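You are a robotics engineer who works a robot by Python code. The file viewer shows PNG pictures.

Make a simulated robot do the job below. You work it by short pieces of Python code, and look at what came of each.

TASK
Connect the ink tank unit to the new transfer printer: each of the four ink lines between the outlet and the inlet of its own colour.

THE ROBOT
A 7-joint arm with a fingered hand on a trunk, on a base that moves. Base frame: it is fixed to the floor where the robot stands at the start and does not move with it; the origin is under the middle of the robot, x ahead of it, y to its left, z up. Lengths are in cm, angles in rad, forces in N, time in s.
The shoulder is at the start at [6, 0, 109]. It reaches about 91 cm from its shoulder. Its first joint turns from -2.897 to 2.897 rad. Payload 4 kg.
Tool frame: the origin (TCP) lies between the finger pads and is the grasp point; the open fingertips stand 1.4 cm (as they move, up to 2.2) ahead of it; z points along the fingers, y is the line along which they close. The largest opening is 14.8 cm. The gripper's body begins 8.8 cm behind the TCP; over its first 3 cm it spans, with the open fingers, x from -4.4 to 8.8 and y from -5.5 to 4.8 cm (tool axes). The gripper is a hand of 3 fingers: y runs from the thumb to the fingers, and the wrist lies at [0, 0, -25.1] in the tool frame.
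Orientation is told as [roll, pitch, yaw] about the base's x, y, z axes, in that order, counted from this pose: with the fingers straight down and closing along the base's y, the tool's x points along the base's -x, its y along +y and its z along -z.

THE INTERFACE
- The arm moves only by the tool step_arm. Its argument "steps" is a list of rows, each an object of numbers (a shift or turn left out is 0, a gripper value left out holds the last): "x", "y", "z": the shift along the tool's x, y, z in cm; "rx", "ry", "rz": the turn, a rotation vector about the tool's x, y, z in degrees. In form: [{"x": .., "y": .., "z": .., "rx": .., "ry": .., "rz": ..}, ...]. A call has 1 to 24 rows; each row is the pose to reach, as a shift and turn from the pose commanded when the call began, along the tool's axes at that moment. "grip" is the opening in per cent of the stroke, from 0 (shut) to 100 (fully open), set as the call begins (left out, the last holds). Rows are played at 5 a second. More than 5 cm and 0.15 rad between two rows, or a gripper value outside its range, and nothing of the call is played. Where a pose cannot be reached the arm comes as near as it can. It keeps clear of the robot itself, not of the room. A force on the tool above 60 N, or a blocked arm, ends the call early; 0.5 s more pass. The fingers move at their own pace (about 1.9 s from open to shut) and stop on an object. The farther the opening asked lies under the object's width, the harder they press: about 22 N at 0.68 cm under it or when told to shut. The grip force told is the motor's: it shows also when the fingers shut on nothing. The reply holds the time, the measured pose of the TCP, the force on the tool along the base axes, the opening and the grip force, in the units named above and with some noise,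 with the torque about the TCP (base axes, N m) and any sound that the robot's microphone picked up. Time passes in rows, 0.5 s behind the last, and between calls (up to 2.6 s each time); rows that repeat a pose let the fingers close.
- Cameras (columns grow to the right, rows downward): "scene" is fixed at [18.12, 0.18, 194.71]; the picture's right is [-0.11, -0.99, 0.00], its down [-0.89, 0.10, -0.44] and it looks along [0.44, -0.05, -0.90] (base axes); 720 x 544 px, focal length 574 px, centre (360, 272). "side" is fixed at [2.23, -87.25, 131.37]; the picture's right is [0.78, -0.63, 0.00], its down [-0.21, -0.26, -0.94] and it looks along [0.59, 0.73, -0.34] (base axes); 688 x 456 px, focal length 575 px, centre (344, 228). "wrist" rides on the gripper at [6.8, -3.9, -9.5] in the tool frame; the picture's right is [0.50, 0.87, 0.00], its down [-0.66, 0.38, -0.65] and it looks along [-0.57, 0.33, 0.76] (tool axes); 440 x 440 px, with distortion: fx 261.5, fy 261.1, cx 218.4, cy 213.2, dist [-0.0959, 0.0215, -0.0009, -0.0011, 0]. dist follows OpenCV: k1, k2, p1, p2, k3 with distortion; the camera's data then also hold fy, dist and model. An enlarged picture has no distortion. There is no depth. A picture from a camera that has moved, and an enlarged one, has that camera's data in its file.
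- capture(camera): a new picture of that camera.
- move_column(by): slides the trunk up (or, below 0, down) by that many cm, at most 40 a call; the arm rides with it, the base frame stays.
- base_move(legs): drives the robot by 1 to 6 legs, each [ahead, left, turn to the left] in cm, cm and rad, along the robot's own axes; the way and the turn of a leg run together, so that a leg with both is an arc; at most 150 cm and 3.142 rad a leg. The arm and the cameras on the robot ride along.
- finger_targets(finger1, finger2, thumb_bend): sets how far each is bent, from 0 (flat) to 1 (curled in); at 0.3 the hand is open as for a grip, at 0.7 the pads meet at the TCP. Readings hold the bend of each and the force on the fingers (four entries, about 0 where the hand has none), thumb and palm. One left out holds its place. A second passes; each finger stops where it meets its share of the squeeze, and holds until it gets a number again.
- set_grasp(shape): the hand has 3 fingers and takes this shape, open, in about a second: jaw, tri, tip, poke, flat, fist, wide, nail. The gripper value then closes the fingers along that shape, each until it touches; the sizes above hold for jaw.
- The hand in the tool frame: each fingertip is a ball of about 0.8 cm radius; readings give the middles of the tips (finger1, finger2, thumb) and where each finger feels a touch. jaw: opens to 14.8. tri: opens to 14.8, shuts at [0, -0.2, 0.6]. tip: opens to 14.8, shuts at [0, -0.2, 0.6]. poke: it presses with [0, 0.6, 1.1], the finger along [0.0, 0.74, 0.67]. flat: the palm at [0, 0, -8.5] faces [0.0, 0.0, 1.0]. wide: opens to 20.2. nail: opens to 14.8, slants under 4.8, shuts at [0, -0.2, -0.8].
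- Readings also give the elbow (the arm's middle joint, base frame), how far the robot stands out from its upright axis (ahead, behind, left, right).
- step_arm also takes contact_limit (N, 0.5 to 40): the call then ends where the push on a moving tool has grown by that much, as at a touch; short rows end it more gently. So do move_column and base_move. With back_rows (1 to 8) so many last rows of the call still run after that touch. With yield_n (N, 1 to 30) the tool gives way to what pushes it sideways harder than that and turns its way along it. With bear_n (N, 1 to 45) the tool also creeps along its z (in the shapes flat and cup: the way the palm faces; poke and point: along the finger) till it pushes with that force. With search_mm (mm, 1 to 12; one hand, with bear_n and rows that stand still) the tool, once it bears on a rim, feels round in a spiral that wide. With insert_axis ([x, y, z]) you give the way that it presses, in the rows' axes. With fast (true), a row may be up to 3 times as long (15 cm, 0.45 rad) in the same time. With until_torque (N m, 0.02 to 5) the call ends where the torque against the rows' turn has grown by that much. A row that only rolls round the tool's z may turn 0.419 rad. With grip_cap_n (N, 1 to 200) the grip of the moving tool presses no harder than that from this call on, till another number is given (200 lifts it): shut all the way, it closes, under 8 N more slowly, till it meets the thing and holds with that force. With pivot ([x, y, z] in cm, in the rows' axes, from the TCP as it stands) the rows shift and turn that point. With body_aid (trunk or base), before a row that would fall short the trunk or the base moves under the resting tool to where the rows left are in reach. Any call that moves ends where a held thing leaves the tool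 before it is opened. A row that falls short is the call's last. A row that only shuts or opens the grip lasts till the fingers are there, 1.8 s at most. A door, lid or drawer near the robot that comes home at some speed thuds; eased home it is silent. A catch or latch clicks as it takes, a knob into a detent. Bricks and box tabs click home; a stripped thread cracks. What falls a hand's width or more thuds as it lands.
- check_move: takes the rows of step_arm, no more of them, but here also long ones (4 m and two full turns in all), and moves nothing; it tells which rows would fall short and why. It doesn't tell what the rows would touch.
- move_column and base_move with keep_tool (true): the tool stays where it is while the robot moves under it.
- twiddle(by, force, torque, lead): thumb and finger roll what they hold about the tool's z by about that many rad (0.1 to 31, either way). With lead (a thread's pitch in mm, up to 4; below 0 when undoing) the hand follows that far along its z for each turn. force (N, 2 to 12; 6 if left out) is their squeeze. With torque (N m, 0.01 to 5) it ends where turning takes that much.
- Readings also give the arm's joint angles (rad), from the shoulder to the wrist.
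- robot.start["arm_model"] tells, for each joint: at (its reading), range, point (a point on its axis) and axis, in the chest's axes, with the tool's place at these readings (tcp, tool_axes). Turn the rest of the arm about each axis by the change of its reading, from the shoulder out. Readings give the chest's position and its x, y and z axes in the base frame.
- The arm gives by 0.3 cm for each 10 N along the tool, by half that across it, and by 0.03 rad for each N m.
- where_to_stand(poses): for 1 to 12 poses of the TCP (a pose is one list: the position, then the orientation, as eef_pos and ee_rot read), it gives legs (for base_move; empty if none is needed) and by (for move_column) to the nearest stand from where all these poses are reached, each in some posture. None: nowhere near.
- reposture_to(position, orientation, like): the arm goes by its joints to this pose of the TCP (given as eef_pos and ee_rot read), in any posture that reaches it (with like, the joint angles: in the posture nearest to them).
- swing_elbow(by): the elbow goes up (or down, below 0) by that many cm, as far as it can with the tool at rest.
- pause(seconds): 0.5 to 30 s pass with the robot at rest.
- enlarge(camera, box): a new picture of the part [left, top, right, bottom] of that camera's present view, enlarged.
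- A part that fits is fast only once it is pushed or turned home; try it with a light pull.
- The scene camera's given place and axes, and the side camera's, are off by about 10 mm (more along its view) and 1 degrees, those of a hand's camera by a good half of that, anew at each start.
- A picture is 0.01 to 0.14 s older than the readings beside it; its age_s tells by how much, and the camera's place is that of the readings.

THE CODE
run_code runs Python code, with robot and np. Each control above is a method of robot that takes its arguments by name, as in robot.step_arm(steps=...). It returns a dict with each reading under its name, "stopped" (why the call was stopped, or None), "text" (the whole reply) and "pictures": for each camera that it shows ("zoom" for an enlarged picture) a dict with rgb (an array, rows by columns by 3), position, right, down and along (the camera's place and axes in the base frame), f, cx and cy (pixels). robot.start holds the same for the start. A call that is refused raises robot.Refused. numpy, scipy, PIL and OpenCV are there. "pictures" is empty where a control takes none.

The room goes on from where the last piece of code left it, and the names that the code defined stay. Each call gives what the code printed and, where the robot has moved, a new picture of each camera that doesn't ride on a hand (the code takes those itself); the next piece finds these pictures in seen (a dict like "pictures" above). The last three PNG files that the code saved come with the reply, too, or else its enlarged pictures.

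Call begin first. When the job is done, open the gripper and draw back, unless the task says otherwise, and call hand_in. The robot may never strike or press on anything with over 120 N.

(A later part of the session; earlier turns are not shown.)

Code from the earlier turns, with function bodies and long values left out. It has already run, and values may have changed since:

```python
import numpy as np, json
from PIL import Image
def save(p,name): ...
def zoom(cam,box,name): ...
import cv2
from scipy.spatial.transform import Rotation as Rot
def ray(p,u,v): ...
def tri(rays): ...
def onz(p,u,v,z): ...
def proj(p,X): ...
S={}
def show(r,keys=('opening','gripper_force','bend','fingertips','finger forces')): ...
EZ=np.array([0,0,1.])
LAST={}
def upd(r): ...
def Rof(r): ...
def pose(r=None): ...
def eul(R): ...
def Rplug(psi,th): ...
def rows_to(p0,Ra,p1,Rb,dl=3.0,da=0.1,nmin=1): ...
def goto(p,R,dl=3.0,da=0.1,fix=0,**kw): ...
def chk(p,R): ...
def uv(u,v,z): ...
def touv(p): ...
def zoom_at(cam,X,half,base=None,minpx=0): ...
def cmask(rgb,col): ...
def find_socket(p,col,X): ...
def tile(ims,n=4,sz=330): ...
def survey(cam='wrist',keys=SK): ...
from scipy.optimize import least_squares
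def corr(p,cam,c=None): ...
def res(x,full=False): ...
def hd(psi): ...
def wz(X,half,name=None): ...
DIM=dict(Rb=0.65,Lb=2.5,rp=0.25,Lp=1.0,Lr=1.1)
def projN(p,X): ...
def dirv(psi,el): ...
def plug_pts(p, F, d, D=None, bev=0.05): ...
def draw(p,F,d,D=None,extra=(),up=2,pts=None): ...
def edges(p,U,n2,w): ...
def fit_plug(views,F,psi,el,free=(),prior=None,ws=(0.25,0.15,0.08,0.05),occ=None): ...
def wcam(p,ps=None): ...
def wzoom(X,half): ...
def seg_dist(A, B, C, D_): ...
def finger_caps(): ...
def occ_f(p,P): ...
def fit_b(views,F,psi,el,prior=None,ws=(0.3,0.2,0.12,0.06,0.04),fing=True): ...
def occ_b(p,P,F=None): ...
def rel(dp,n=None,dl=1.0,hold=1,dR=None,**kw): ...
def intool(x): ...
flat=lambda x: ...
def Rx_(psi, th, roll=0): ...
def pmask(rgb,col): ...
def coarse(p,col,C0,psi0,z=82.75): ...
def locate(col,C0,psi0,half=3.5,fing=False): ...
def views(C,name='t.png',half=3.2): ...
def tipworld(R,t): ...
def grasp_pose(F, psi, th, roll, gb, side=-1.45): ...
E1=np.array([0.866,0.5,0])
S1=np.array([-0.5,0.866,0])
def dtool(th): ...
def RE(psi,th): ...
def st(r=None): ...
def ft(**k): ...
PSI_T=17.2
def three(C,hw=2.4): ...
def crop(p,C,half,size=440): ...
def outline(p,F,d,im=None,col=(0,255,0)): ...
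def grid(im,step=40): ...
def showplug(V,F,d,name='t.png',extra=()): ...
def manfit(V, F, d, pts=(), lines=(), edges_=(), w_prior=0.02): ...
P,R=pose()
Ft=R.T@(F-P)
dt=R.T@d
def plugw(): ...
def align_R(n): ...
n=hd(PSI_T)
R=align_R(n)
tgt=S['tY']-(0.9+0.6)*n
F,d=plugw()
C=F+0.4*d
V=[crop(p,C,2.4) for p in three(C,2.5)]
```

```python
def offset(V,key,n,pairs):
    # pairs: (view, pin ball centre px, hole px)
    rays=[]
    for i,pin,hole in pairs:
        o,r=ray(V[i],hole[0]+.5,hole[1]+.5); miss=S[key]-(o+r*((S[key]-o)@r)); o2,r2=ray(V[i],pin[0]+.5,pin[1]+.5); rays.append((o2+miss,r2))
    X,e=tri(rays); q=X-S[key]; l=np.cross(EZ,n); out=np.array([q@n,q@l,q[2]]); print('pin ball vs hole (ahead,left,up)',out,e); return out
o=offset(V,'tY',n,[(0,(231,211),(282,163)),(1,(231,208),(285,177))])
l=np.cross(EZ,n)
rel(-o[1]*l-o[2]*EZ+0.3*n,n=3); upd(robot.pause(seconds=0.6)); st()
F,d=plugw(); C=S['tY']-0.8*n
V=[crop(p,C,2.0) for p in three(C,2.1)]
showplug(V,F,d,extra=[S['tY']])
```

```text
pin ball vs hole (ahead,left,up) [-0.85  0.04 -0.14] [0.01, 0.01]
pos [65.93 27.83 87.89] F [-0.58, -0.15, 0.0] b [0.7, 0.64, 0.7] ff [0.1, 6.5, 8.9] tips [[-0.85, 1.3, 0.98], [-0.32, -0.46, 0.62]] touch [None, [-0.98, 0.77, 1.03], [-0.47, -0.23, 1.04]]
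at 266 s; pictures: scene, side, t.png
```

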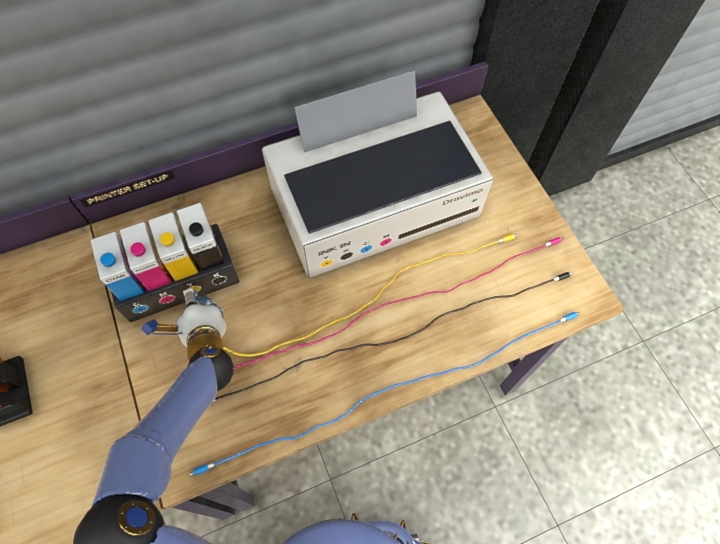

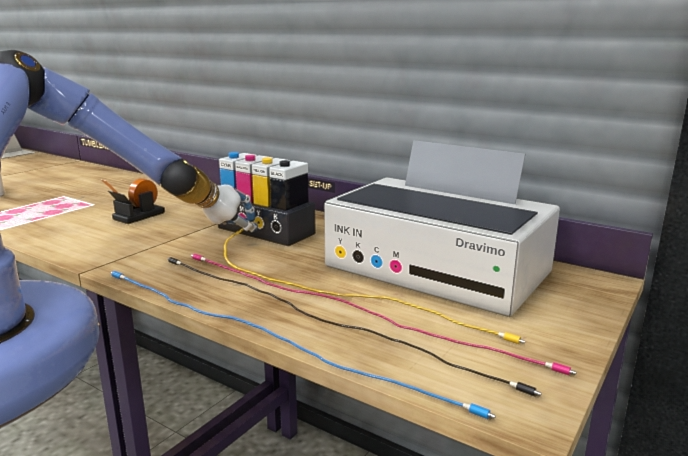

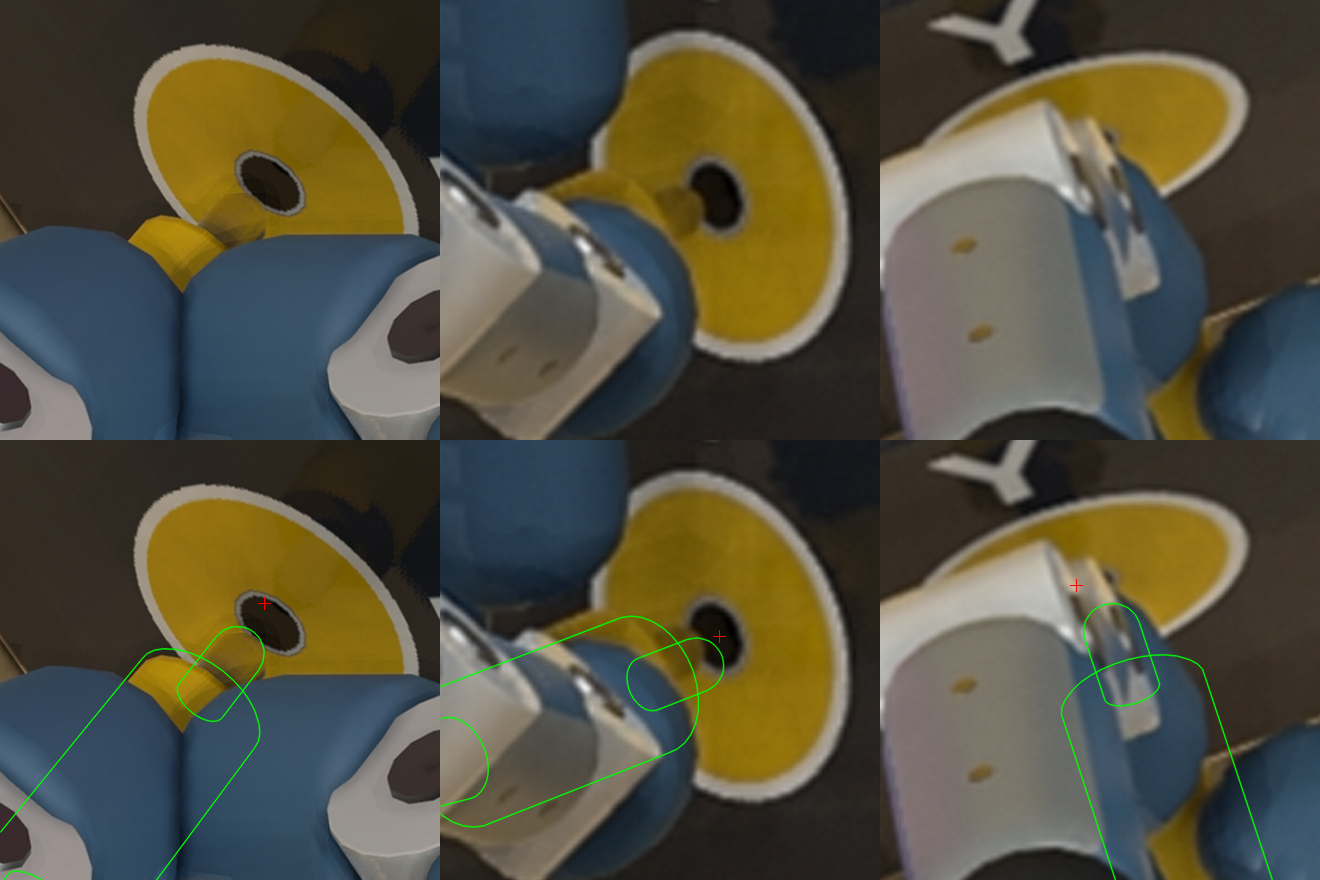

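```python
def fnl(n):
    f=np.array(LAST.get('mean force',LAST['ft_force'])); return np.array([f@n,f@np.cross(EZ,n),f[2]])
def snap(C,half=2.0,size=300):
    w=crop(wzoom(C,half+0.1),C,half,size); s=crop(corr(zoom_at('side',C,1,minpx=38),'side'),C,half,size); return np.vstack([w['rgb'],s['rgb']])
ims=[]
for i in range(4):
    rel(0.25*n,n=3,hold=3,contact_limit=8); print(i,fnl(n),end=' '); st(); ims.append(snap(C))
    if LAST['stopped'] or fnl(n)[0]<-6: break
Image.fromarray(np.hstack(ims)).save('t.png')
```

```text
0 [0.13 0.06 0.05] pos [66.05 27.84 88.  ] F [0.11, 0.1, 0.05] b [0.7, 0.64, 0.7] ff [0.0, 6.5, 8.8] tips [[-0.85, 1.3, 0.98], [-0.32, -0.46, 0.62]] touch [None, [-0.97, 0.82, 1.12], [-0.49, -0.27, 0.92]]  
1 [-1.39  0.1  -0.3 ] pos [66.26 28.05 88.06] F [-1.36, -0.32, -0.3] b [0.7, 0.64, 0.7] ff [0.1, 6.6, 8.9] tips [[-0.85, 1.3, 0.98], [-0.32, -0.46, 0.62]] touch [None, [-0.93, 0.78, 1.1], [-0.54, -0.28, 1.01]]  
2 [-3.83  0.86  0.27] pos [66.46 28.02 88.12] F [-3.91, -0.31, 0.27] b [0.7, 0.64, 0.7] ff [0.1, 6.8, 9.6] tips [[-0.85, 1.3, 0.98], [-0.32, -0.46, 0.62]] touch [None, [-0.94, 0.76, 1.06], [-0.57, -0.27, 1.12]]  
3 [-5.16  0.53  0.15] pos [66.63 28.19 88.06] F [-5.09, -1.02, 0.15] b [0.7, 0.64, 0.7] ff [0.1, 7.5, 10.3] tips [[-0.99, 1.15, 1.05], [-0.32, -0.46, 0.62]] touch [None, [-0.9, 0.78, 1.11], [-0.55, -0.17, 1.11]]
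at 272 s; pictures: scene, side, t.png
```

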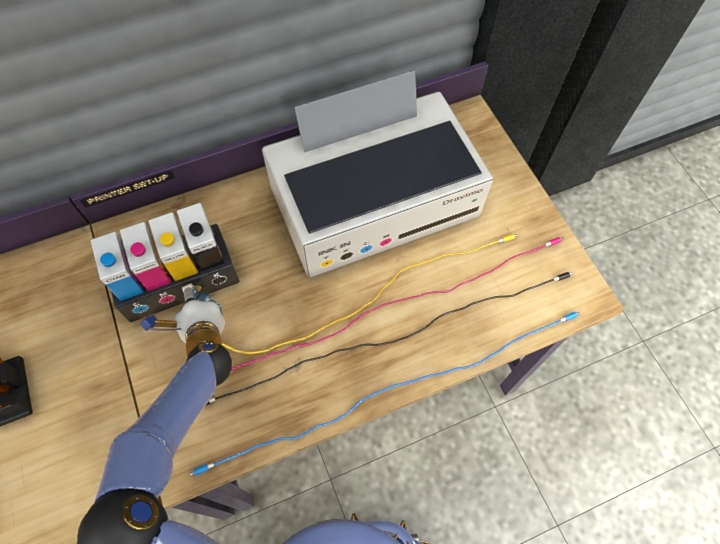

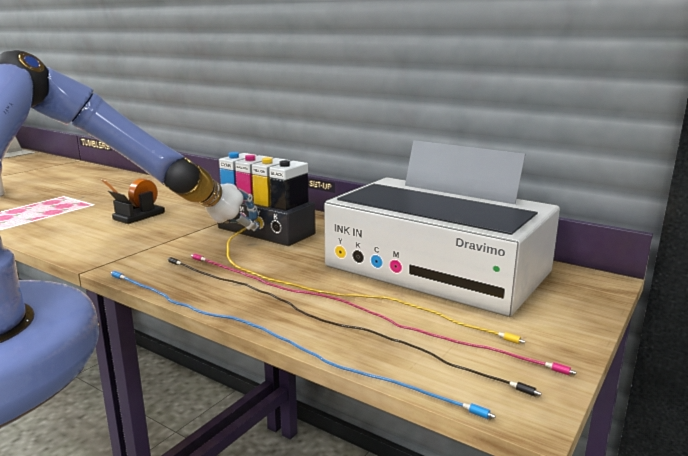

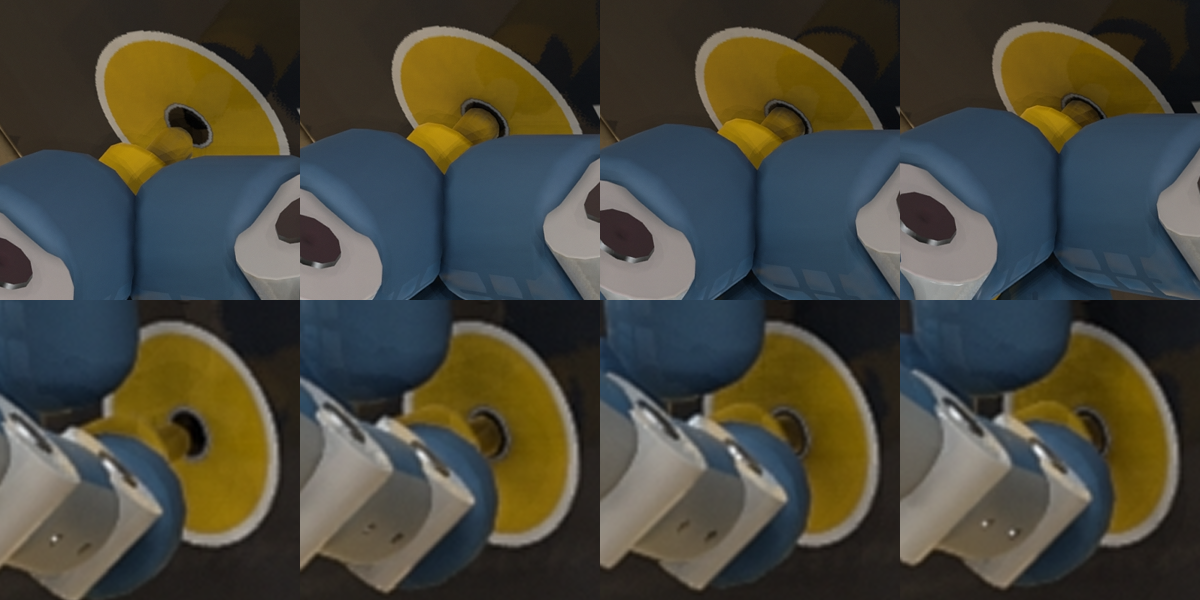

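```python
ims=[]
for i in range(4):
    rel(0.2*n,n=3,hold=3,contact_limit=8); print(i,fnl(n),end=' '); st(); ims.append(snap(C))
    if LAST['stopped'] or fnl(n)[0]<-11: break
Image.fromarray(np.hstack(ims)).save('t.png'); print(LAST['text'])
```

```text
0 [-6.15  0.51  0.21] pos [66.72 28.18 88.14] F [-6.03, -1.33, 0.21] b [0.7, 0.64, 0.7] ff [0.1, 7.9, 10.9] tips [[-0.99, 1.15, 1.05], [-0.32, -0.46, 0.62]] touch [None, [-0.96, 0.69, 1.13], [-0.59, -0.36, 1.19]]  
1 [-8.26  0.95  0.31] pos [66.92 28.12 88.03] F [-8.17, -1.53, 0.31] b [0.7, 0.64, 0.7] ff [0.1, 8.1, 11.0] tips [[-1.01, 1.23, 1.04], [-0.31, -0.62, 0.66]] touch [None, [-1.09, 0.72, 1.09], [-0.62, -0.39, 1.24]]  
2 [-7.66  0.47  0.76] pos [67.11 28.28 88.1 ] F [-7.46, -1.82, 0.76] b [0.7, 0.64, 0.7] ff [0.1, 8.4, 10.6] tips [[-1.18, 1.22, 1.02], [-0.31, -0.62, 0.66]] touch [None, [-1.11, 0.72, 1.03], [-0.57, -0.4, 1.32]]  
3 [-4.97 -1.56  1.02] pos [67.24 28.34 88.01] F [-4.29, -2.96, 1.02] b [0.7, 0.64, 0.7] ff [0.1, 7.0, 7.8] tips [[-0.99, 1.16, 0.99], [-0.32, -0.6, 0.65]] touch [None, [-1.02, 0.65, 1.16], [-0.67, -0.38, 1.11]]  
time_s: 277.4
eef_pos: [67.24, 28.34, 88.01]
ee_rot: [0.595, 0.771, -2.039]
ft_force: [-4.1, -2.7, 1.7]
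mean force: [-4.29, -2.96, 1.02]
torque: [-0.05, 0.07, 0.01]
opening: 0.0
gripper_force: 7.7
shape: fingers
bend: [0.7, 0.64, 0.7]
finger forces: [0.1, 7.0, 0.0, 0.1, 7.8, 0.0]
fingertips: [[0.58, 0.54, 0.48], [-1.44, 0.51, 0.99], [0.02, -0.68, 0.65]]
touch: [-, [-1.21, 0.05, 1.16], [-0.39, -0.66, 1.11]]
joint angles: [-1.086, 1.08, -0.859, 1.749, 2.592, 0.49, -0.866]
elbow: [22.92, 25.97, 122.6]
joints allow a turn about the tool's z of: [4.363, -3.316]
trunk travel left (down, up): [-52.5, 6.5]
robot x, y, heading: [-0.06, -0.12, 0.004]
stands out: [69.5, 28.5, 35.3, 26.1]
chest position: [-0.01, 0.0, 108.81]
chest axes: [[1.0, 0.0001, 0.0005], [-0.0001, 1.0, 0.0001], [-0.0005, -0.0001, 1.0]]
at 277 s; pictures: scene, side, t.png
```

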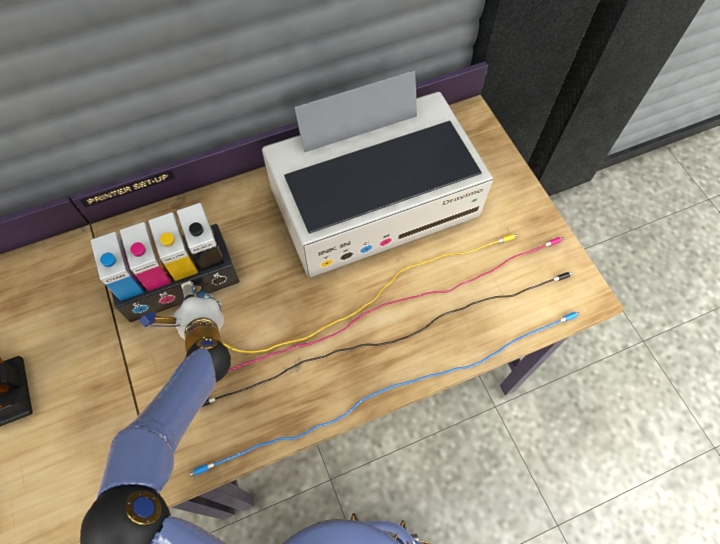

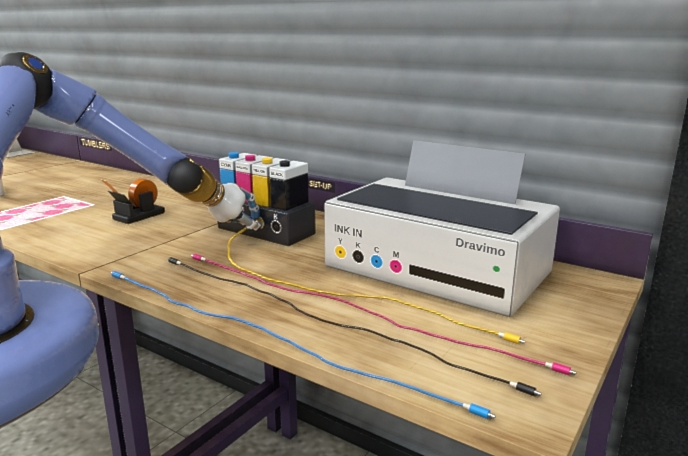

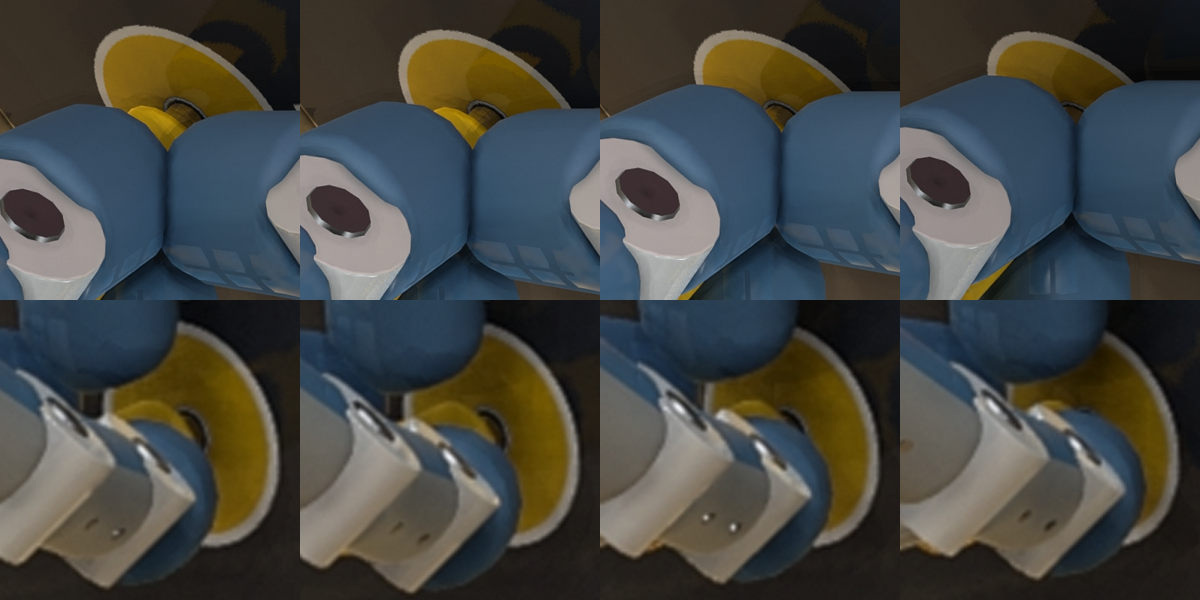

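```python
rel(-0.3*n-0.1*l,n=3,hold=3); print(fnl(n)); st()
F=S['tY']-0.5*n; C=F-1.2*n
V=[crop(p,C,3.0) for p in three(C,3.1)]
showplug(V,F,n,extra=[S['tY']])
```

```text
[-0.64  0.76  0.25]
pos [67.43 28.26 88.09] F [-0.84, 0.54, 0.25] b [0.7, 0.64, 0.7] ff [0.0, 6.8, 9.8] tips [[-0.99, 1.18, 1.02], [-0.37, -0.64, 0.6]] touch [None, [-1.02, 0.71, 1.1], [-0.73, -0.43, 1.25]]
at 279 s; pictures: scene, side, t.png
```

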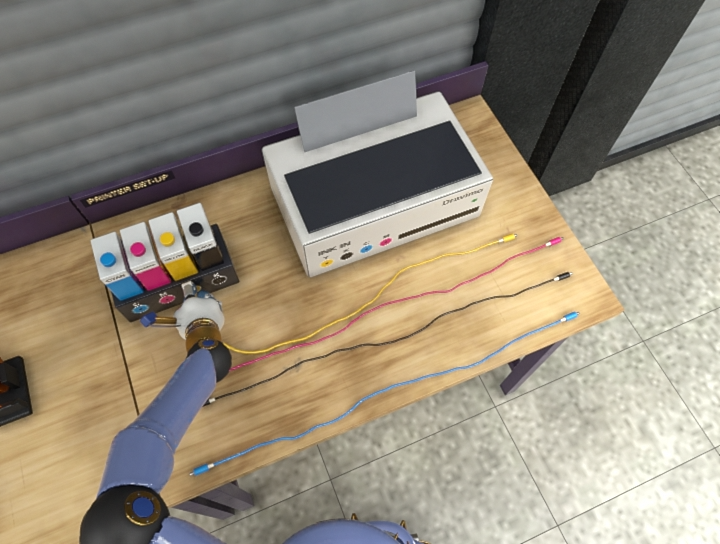

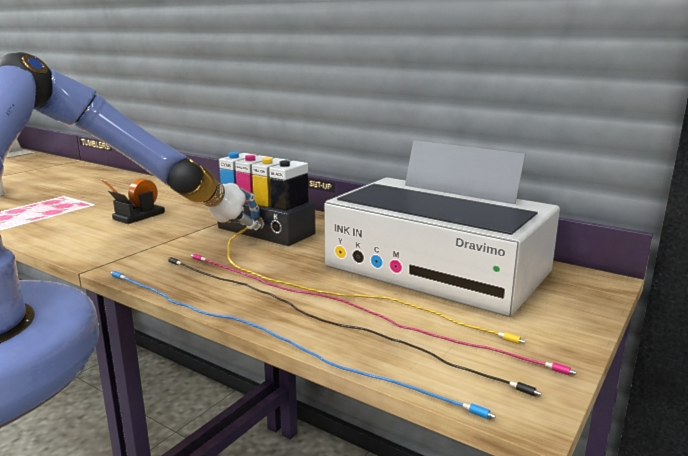

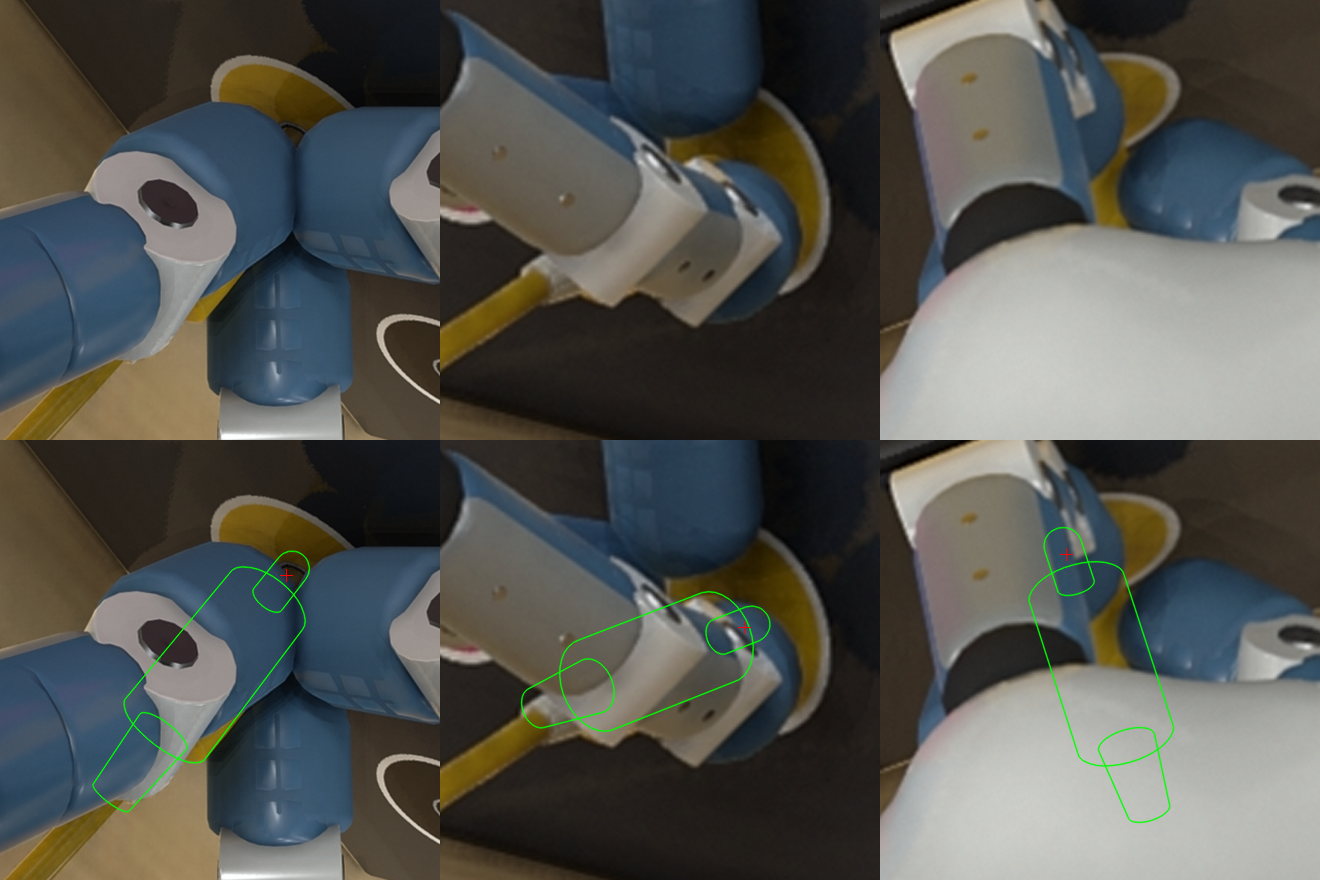

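```python
ims=[]
C=S['tY']-1.7*n
for i in range(2):
    rel(-0.2*n,n=3,hold=4); print(i,fnl(n),end=' '); st(); ims.append(snap(C,3.0,440))
Image.fromarray(np.hstack(ims)).save('t.png')
```

```text
0 [2.37 1.11 0.14] pos [67.2  28.13 87.97] F [1.94, 1.76, 0.14] b [0.7, 0.64, 0.7] ff [0.0, 6.0, 9.4] tips [[-0.93, 1.22, 0.99], [-0.37, -0.64, 0.6]] touch [None, [-0.9, 0.66, 1.06], [-0.71, -0.29, 1.26]]  
1 [ 3.85  0.66 -0.45] pos [66.97 28.15 88.03] F [3.48, 1.77, -0.45] b [0.7, 0.65, 0.7] ff [0.0, 5.4, 8.7] tips [[-0.74, 1.24, 1.02], [-0.37, -0.64, 0.6]] touch [None, [-0.9, 0.73, 1.13], [-0.68, -0.35, 1.03]]
at 282 s; pictures: scene, side, t.png
```

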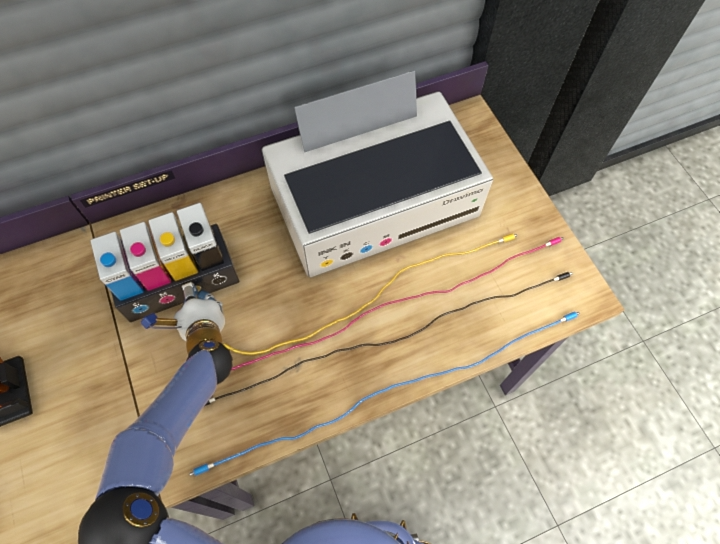

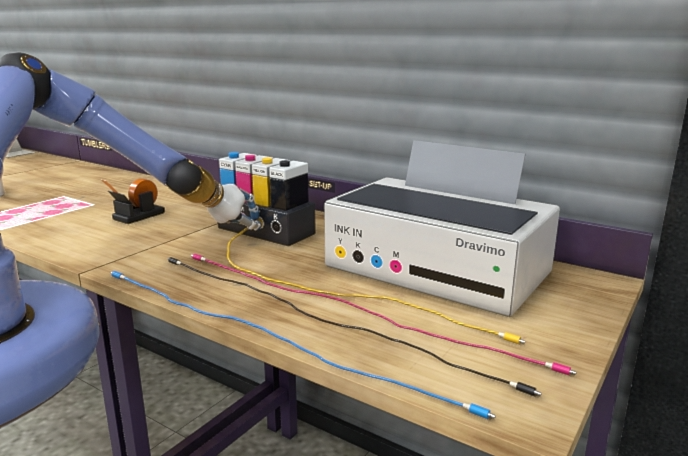

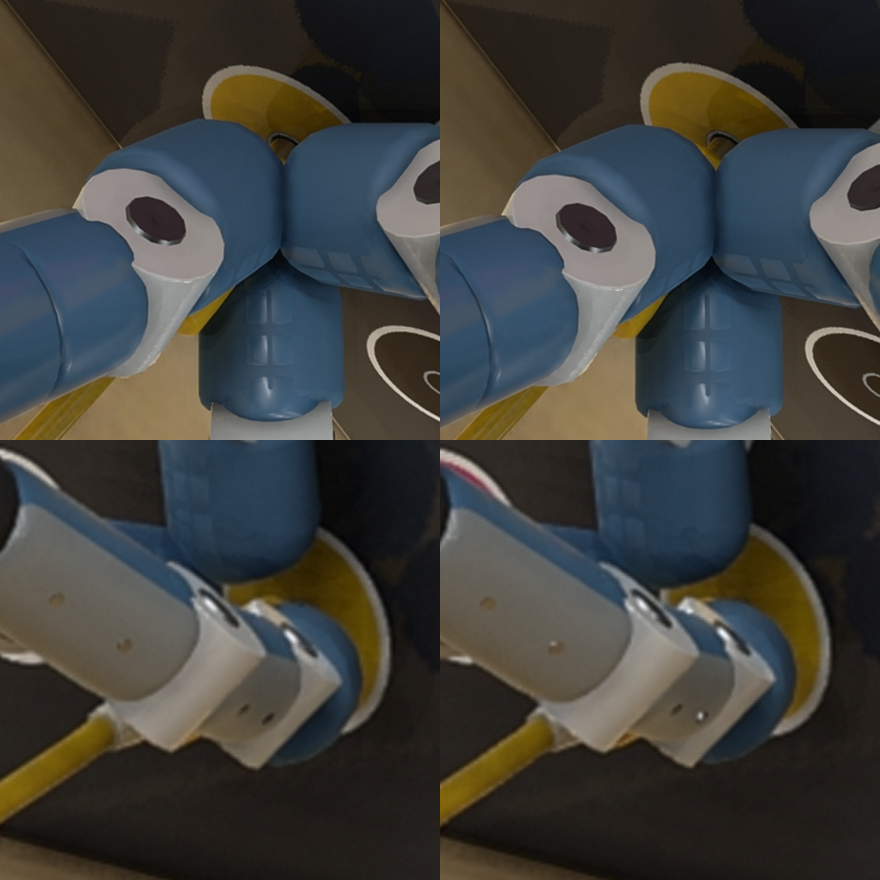

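```python
rel(0.3*n+0.08*l,n=3,hold=4); print(fnl(n))
ft(finger2=0.6,thumb_bend=0.6); st()
rel(-2.0*n+0.8*EZ,dl=0.5); ft(finger1=0.6); upd(robot.pause(seconds=1))
F=S['tY']-0.5*n; C=F-1.0*n
V=[crop(p,C,3.0) for p in three(C,3.1)]
showplug(V,F,n,extra=[S['tY']])
```

```text
[-1.31 -0.54 -0.56]
{'finger2': 0.6, 'thumb_bend': 0.6} [0.71, 0.6, 0.6] [[0.5, 0.27, 0.53], [-2.33, 1.31, 0.74], [-0.07, -2.68, 0.61]]
pos [67.27 28.34 87.84] F [-0.67, -0.1, -0.21] b [0.71, 0.6, 0.6] ff [0.0, 0.0, 0.0] tips [[-1.36, 2.3, 0.74], [-1.4, -2.29, 0.61]] touch [None, None, None]  
{'finger1': 0.6} [0.61, 0.6, 0.6] [[2.25, 1.32, 0.57], [-2.25, 1.24, 0.6], [-0.07, -2.68, 0.61]]
at 288 s; pictures: scene, side, t.png
```

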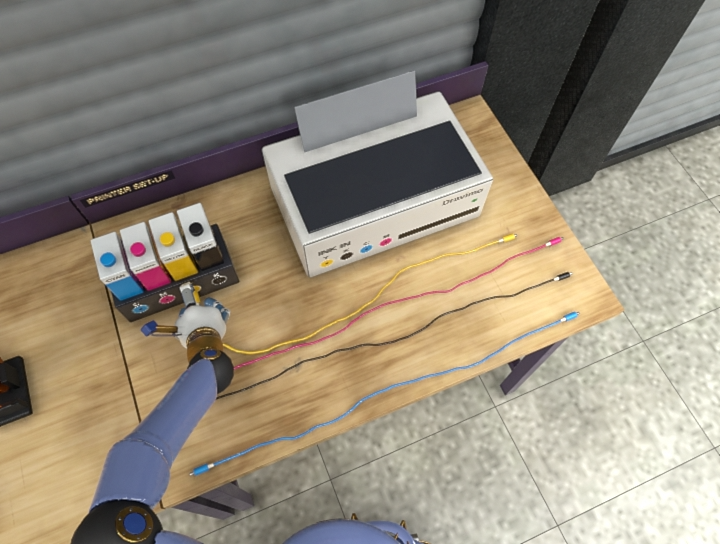

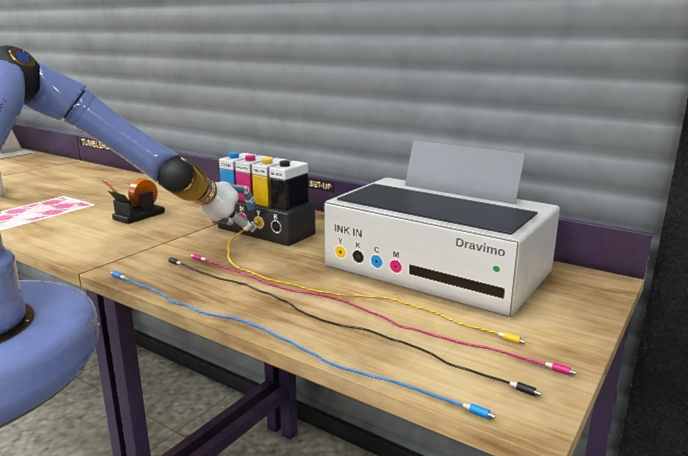

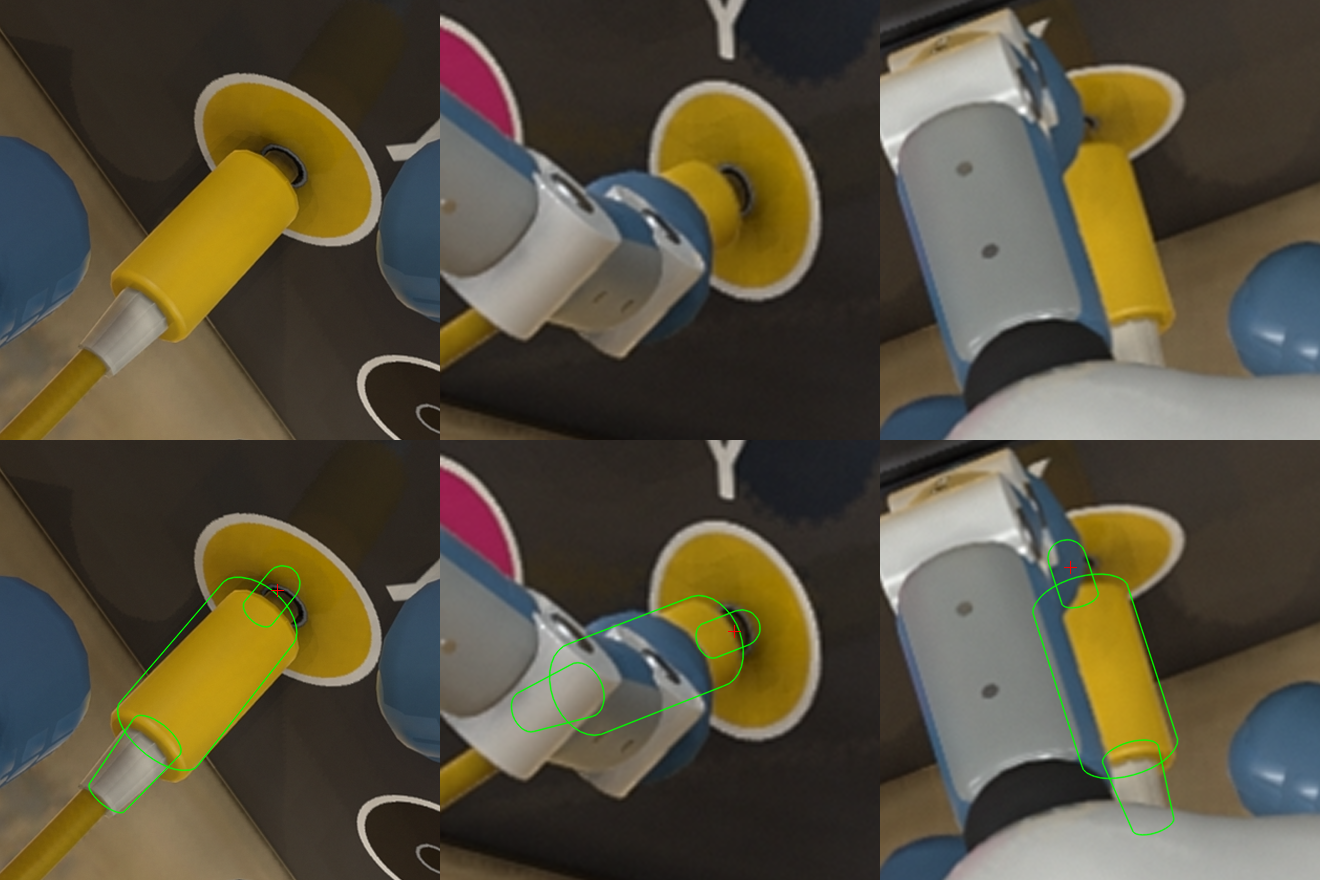

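```python
def shift_to_hole(p,key,hole):
    o,r=ray(p,hole[0]+.5,hole[1]+.5); q=dict(p); q['position']=o+S[key]-(o+r*((S[key]-o)@r)); return q
v=shift_to_hole(V[0],'tY',(283,166))
x,sd,E=fit_b([v],F,PSI_T,3,fing=False,prior=lambda x:np.r_[np.cross(S['tY']-x[:3],dirv(x[3],x[4]))/0.02],ws=(0.2,0.12,0.06,0.04)); print(x,sd,(x[:3]-S['tY'])@n)
Image.fromarray(outline(v,x[:3],dirv(*x[3:5]))).save('loc.png')
F=x[:3]; d=dirv(*x[3:5]); TH2=72
R=RE(PSI_T,TH2); Q=F-(2.52+0.85)*d
Pt=Q-R@np.array([0,0,0.6]); print(chk(Pt+1.2*n,R))
goto(Pt,R,dl=0.4,da=0.05,fix=1,contact_limit=4); st(); print(LAST['joint angles'])
a=snap(F-2*n,3.5,440)
upd(robot.step_arm(steps=[{}]*6,grip=0)); print(fnl(n)); st()
b=snap(F-2*n,3.5,440)
Image.fromarray(np.hstack([a,b])).save('t.png')
```

```text
[68.71 28.72 86.64 16.67  6.71] [0.02 0.01 0.02 0.65 1.19] -0.5052988440503824
would fall short: row 2 (row 2: joint 2, 5 at its end (1 is at the shoulder); short by 0.8 cm and 0.087 rad; another posture of the arm reaches the last pose; with body_aid the robot looks for a place from which the rows are in reach)
fingertips at the last pose, as now bent (base frame): [[67.4, 28.4, 88.7], [66.9, 25.8, 84.9], [65.5, 30.2, 84.9]]
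pose error 0.66 5.46
pos [65.01 27.79 87.06] F [-0.3, -0.3, 0.1] b [0.6, 0.6, 0.6] ff [0.0, 0.1, 0.1] tips [[-1.33, 2.2, 0.6], [-1.4, -2.29, 0.61]] touch [None, None, None]  
[-1.499, 2.061, -1.588, 1.909, 2.864, 0.871, 0.124]
[-0.48 -0.47  0.23]
pos [65.02 27.74 87.19] F [-0.32, -0.59, 0.23] b [0.71, 0.7, 0.69] ff [0.1, 0.0, 0.0] tips [[-0.47, 0.81, 0.48], [-0.37, -0.74, 0.5]] touch [None, None, None]
at 293 s; pictures: scene, side, loc.png, t.png
```

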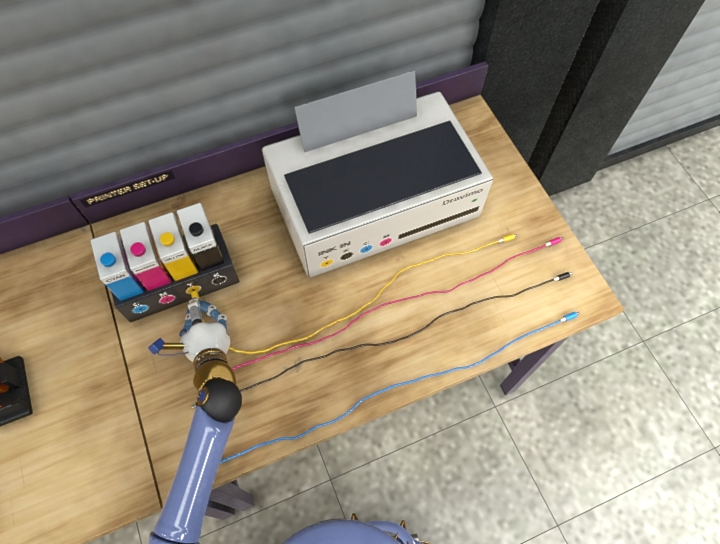

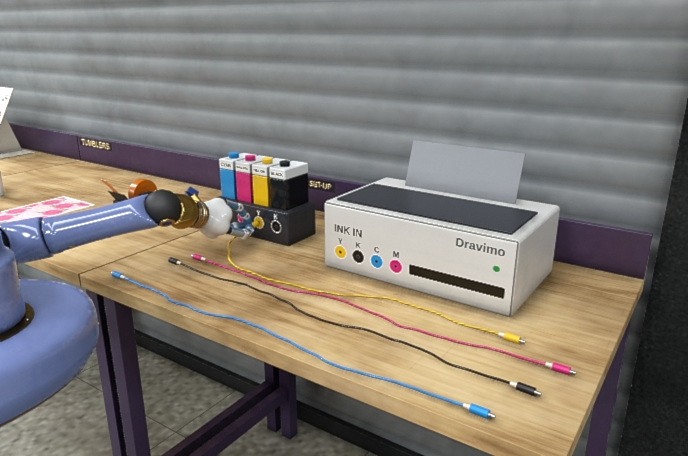

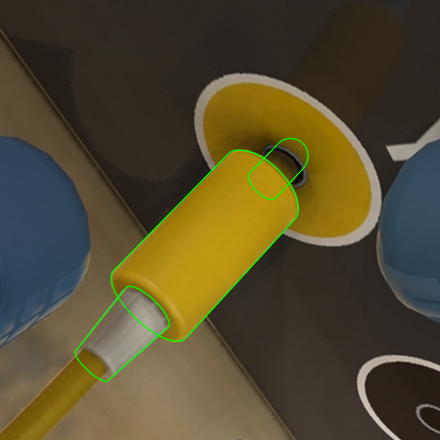

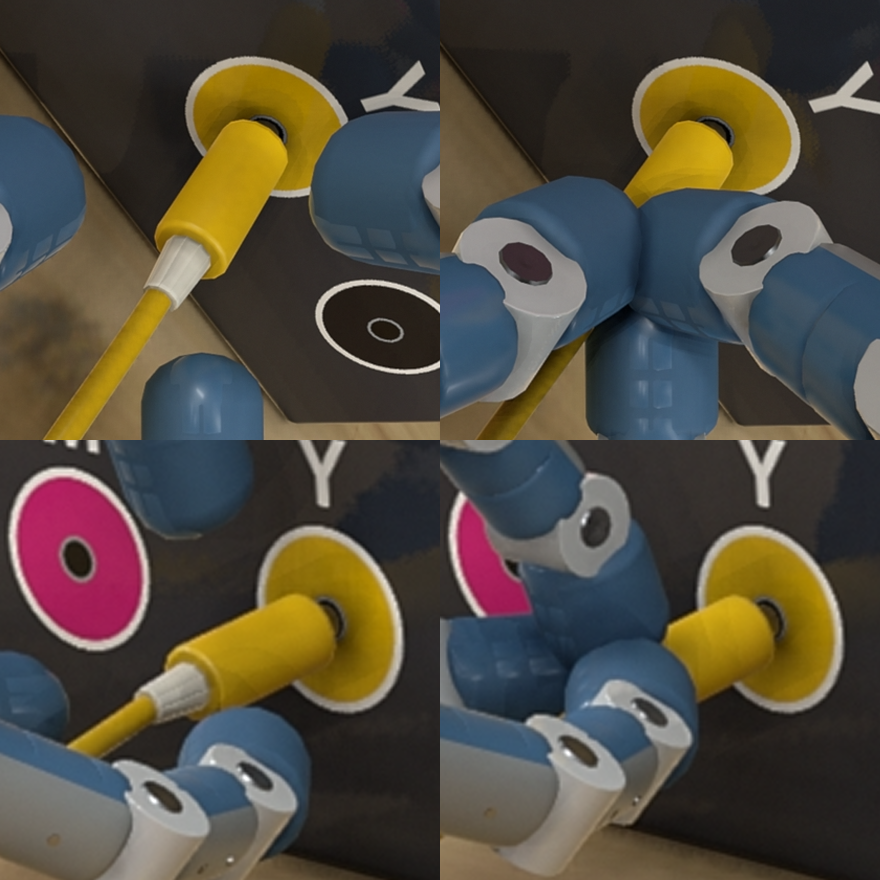

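```python
print(LAST['elbow'],LAST['joint angles'])
upd(robot.step_arm(steps=[{}]*6,grip=28)); st()
P,R=pose()
rel(2.5*EZ-0.3*n,dl=0.5,contact_limit=4); st(); print(LAST['elbow'],LAST['joint angles'])
R=RE(PSI_T,45); tgt=S['tY']-9*n+10*EZ
print(chk(tgt,R))
```

```text
[11.49, 29.58, 93.2] [-1.497, 2.061, -1.588, 1.908, 2.864, 0.869, 0.124]
pos [65.04 27.75 87.18] F [-0.01, 0.1, -0.08] b [0.59, 0.59, 0.59] ff [0.1, 0.0, 0.0] tips [[-1.42, 2.52, 0.59], [-1.38, -2.6, 0.57]] touch [None, None, None]  
pos [64.74 27.79 89.54] F [-0.3, -0.2, 0.3] b [0.59, 0.59, 0.59] ff [0.1, 0.0, 0.1] tips [[-1.42, 2.52, 0.59], [-1.38, -2.6, 0.57]] touch [None, None, None]  
[11.99, 31.72, 99.37] [-1.497, 1.864, -1.506, 1.939, 2.829, 0.846, -0.065]
every row is in reach
fingertips at the last pose, as now bent (base frame): [[62.9, 26.7, 98.4], [60.8, 23.4, 95.3], [59.3, 28.2, 95.3]]
at 297 s; pictures: scene, side
```

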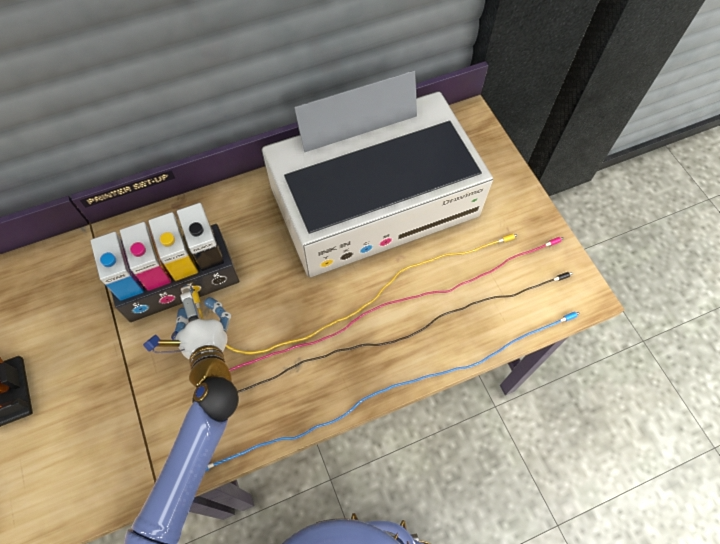

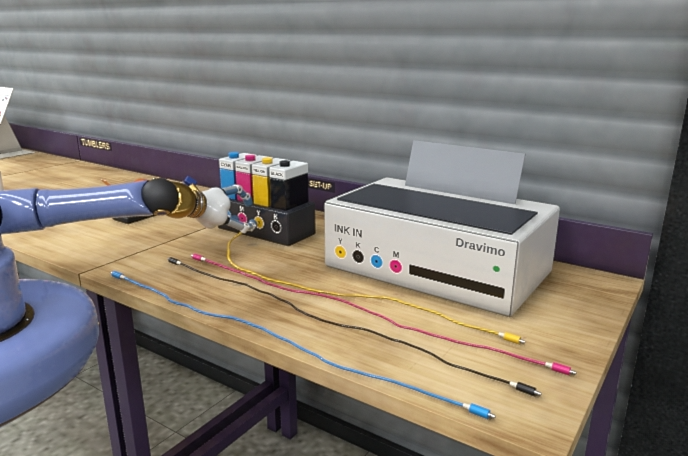

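```python
goto(tgt,R,dl=1.0,da=0.07); print(LAST['elbow'],LAST['joint angles'])
AM=robot.start['arm_model']; AT=np.array(AM['at']); RG=np.array(AM['range'])
def fk(q,chest=None,axes=None):
    chest=np.array(LAST['chest position']) if chest is None else chest; axes=np.array(LAST['chest axes']).T if axes is None else axes
    Rm=np.eye(3); t=np.zeros(3); pts=[]
    for i in range(7):
        a=np.array(AM['axis'][i]); a=a/np.linalg.norm(a); p=np.array(AM['point'][i]); pts.append(chest+axes@(Rm@p+t))
        Ri=Rot.from_rotvec(a*(q[i]-AT[i])).as_matrix(); t=t+Rm@(p-Ri@p); Rm=Rm@Ri
    return chest+axes@(Rm@np.array(AM['tcp'])+t), axes@Rm@np.array(AM['tool_axes']).T, pts
p_,R_,pts=fk(LAST['joint angles']); print(p_,pose()[0],np.degrees(Rot.from_matrix(R_.T@pose()[1]).magnitude()),pts[3])
def ik(p,R,q0,wq3=0.3,**k):
    def f(q):
        a,b,_=fk(q,**k); return np.r_[a-p,30*Rot.from_matrix(b.T@R).as_rotvec(),wq3*q[2],0.02*(q-q0)]
    so=least_squares(f,np.clip(q0,RG[:,0]+.01,RG[:,1]-.01),bounds=(RG[:,0],RG[:,1])); return so.x,np.linalg.norm(so.fun[:6])
qf=np.array([-0.45,0.6,0,1.7,0,-0.5,2.0])
for nm,p,R in (('push tY',S['tY']-4*n,RE(17,72)),('ins tY',S['tY']-2*n+1.3*EZ,RE(17,55)),('ins tC',S['tC']-2*n+1.3*EZ,RE(17,55)),('free',uv(58,5,108),RE(17,55)),('mid',uv(58,10,92),RE(60,55)),('pick M',uv(57,11,84),RE(105,55)),('pick C',uv(40.3,17,84),RE(105,55))):
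    q,e=ik(p,R,qf); print(nm,q,round(e,2),fk(q)[2][3]); qf=q
```

```text
[13.38, 32.75, 112.96] [-1.457, 1.47, -1.648, 1.944, 2.066, 1.079, 0.105]
[60.63 26.18 96.72] [60.56 26.03 96.73] 0.0664756480343793 [ 13.43  32.91 112.76]
push tY [-0.52  0.98 -0.    1.89  0.24 -1.    0.98] 0.0 [ 32.17  14.89 124.67]
ins tY [-0.49  0.85 -0.    1.76  0.36 -0.45  0.83] 0.0 [ 30.53  13.13 128.46]
ins tC [-0.71  0.91 -0.    1.62  0.84 -0.45  0.5 ] 0.0 [ 28.01  18.82 126.74]
free [-0.47  0.09 -0.    2.26  0.74 -0.21  0.42] 0.0 [ 11.84   3.03 142.32]
mid [-0.2   0.6   0.    2.16 -1.14 -0.74  1.48] 0.0 [ 27.48   4.47 134.91]
pick M [-0.12  1.03 -0.    1.53 -2.04 -1.14  1.69] 0.0 [ 36.48   3.81 123.38]
pick C [-0.22  0.8   0.    2.22 -1.7  -0.97  1.2 ] 0.0 [ 32.01   5.83 130.01]
at 299 s; pictures: scene, side
```

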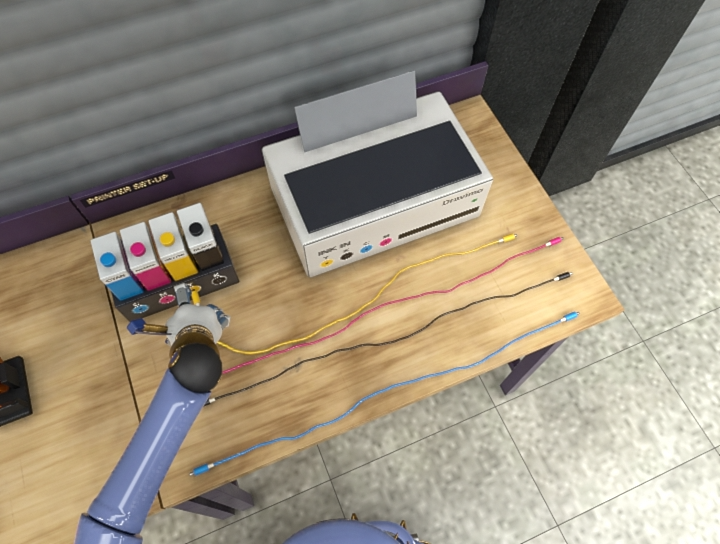

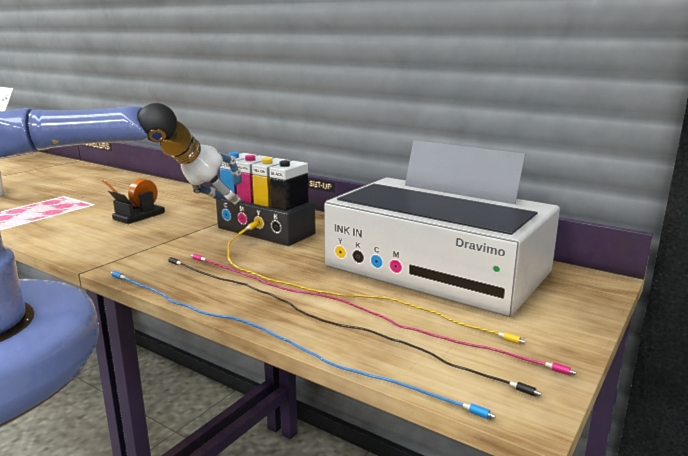

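```python
pf=uv(56,5,112); Rf=RE(17,60)
print(chk(pf,RE(17,45))); goto(pf,RE(17,45),dl=2); q0=np.array(LAST['joint angles']); print(q0,LAST['elbow'])
q1,e=ik(pf,RE(17,68),np.array([-0.47,0.09,0,2.26,0.5,-0.4,0.6])); print(q1,e)
for s in np.linspace(0,1,9):
    p_,R_,pts=fk(q0+(q1-q0)*s); print(touv(p_),touv(pts[5]),touv(pts[3]))
```

```text
every row is in reach
fingertips at the last pose, as now bent (base frame): [[55.0, 20.8, 113.7], [52.8, 17.4, 110.7], [51.3, 22.3, 110.6]]
[-1.58  1.24 -2.03  2.1   1.68  1.31  0.07] [8.94, 31.08, 121.44]
[-0.5  -0.02  0.    2.41  0.42 -0.47  0.74] 1.3477432003485232e-05
[ 56.13   4.95 111.98] [ 38.45   4.56 129.76] [ 17.13  27.72 121.5 ]
[ 54.51  -4.04 103.25] [ 40.81  -1.37 124.07] [ 20.51  24.02 125.46]
[51.02 -8.78 95.96] [ 41.38  -4.82 118.76] [ 22.67  19.72 129.11]
[ 48.   -10.16  91.09] [ 41.02  -5.86 114.78] [ 23.51  15.14 132.45]
[46.93 -9.35 88.96] [ 40.27  -5.04 112.74] [ 22.98  10.6  135.45]
[48.23 -7.19 89.76] [ 39.27  -3.09 112.82] [ 21.1    6.44 138.08]
[51.3  -4.07 93.85] [ 37.87  -0.65 114.74] [ 17.97   2.95 140.24]
[ 54.59  -0.07 101.46] [ 35.76   1.91 117.88] [ 13.77   0.42 141.83]
[ 56.   5. 112.] [ 32.76   4.51 121.39] [  8.78  -0.92 142.71]
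at 301 s; pictures: scene, side
```

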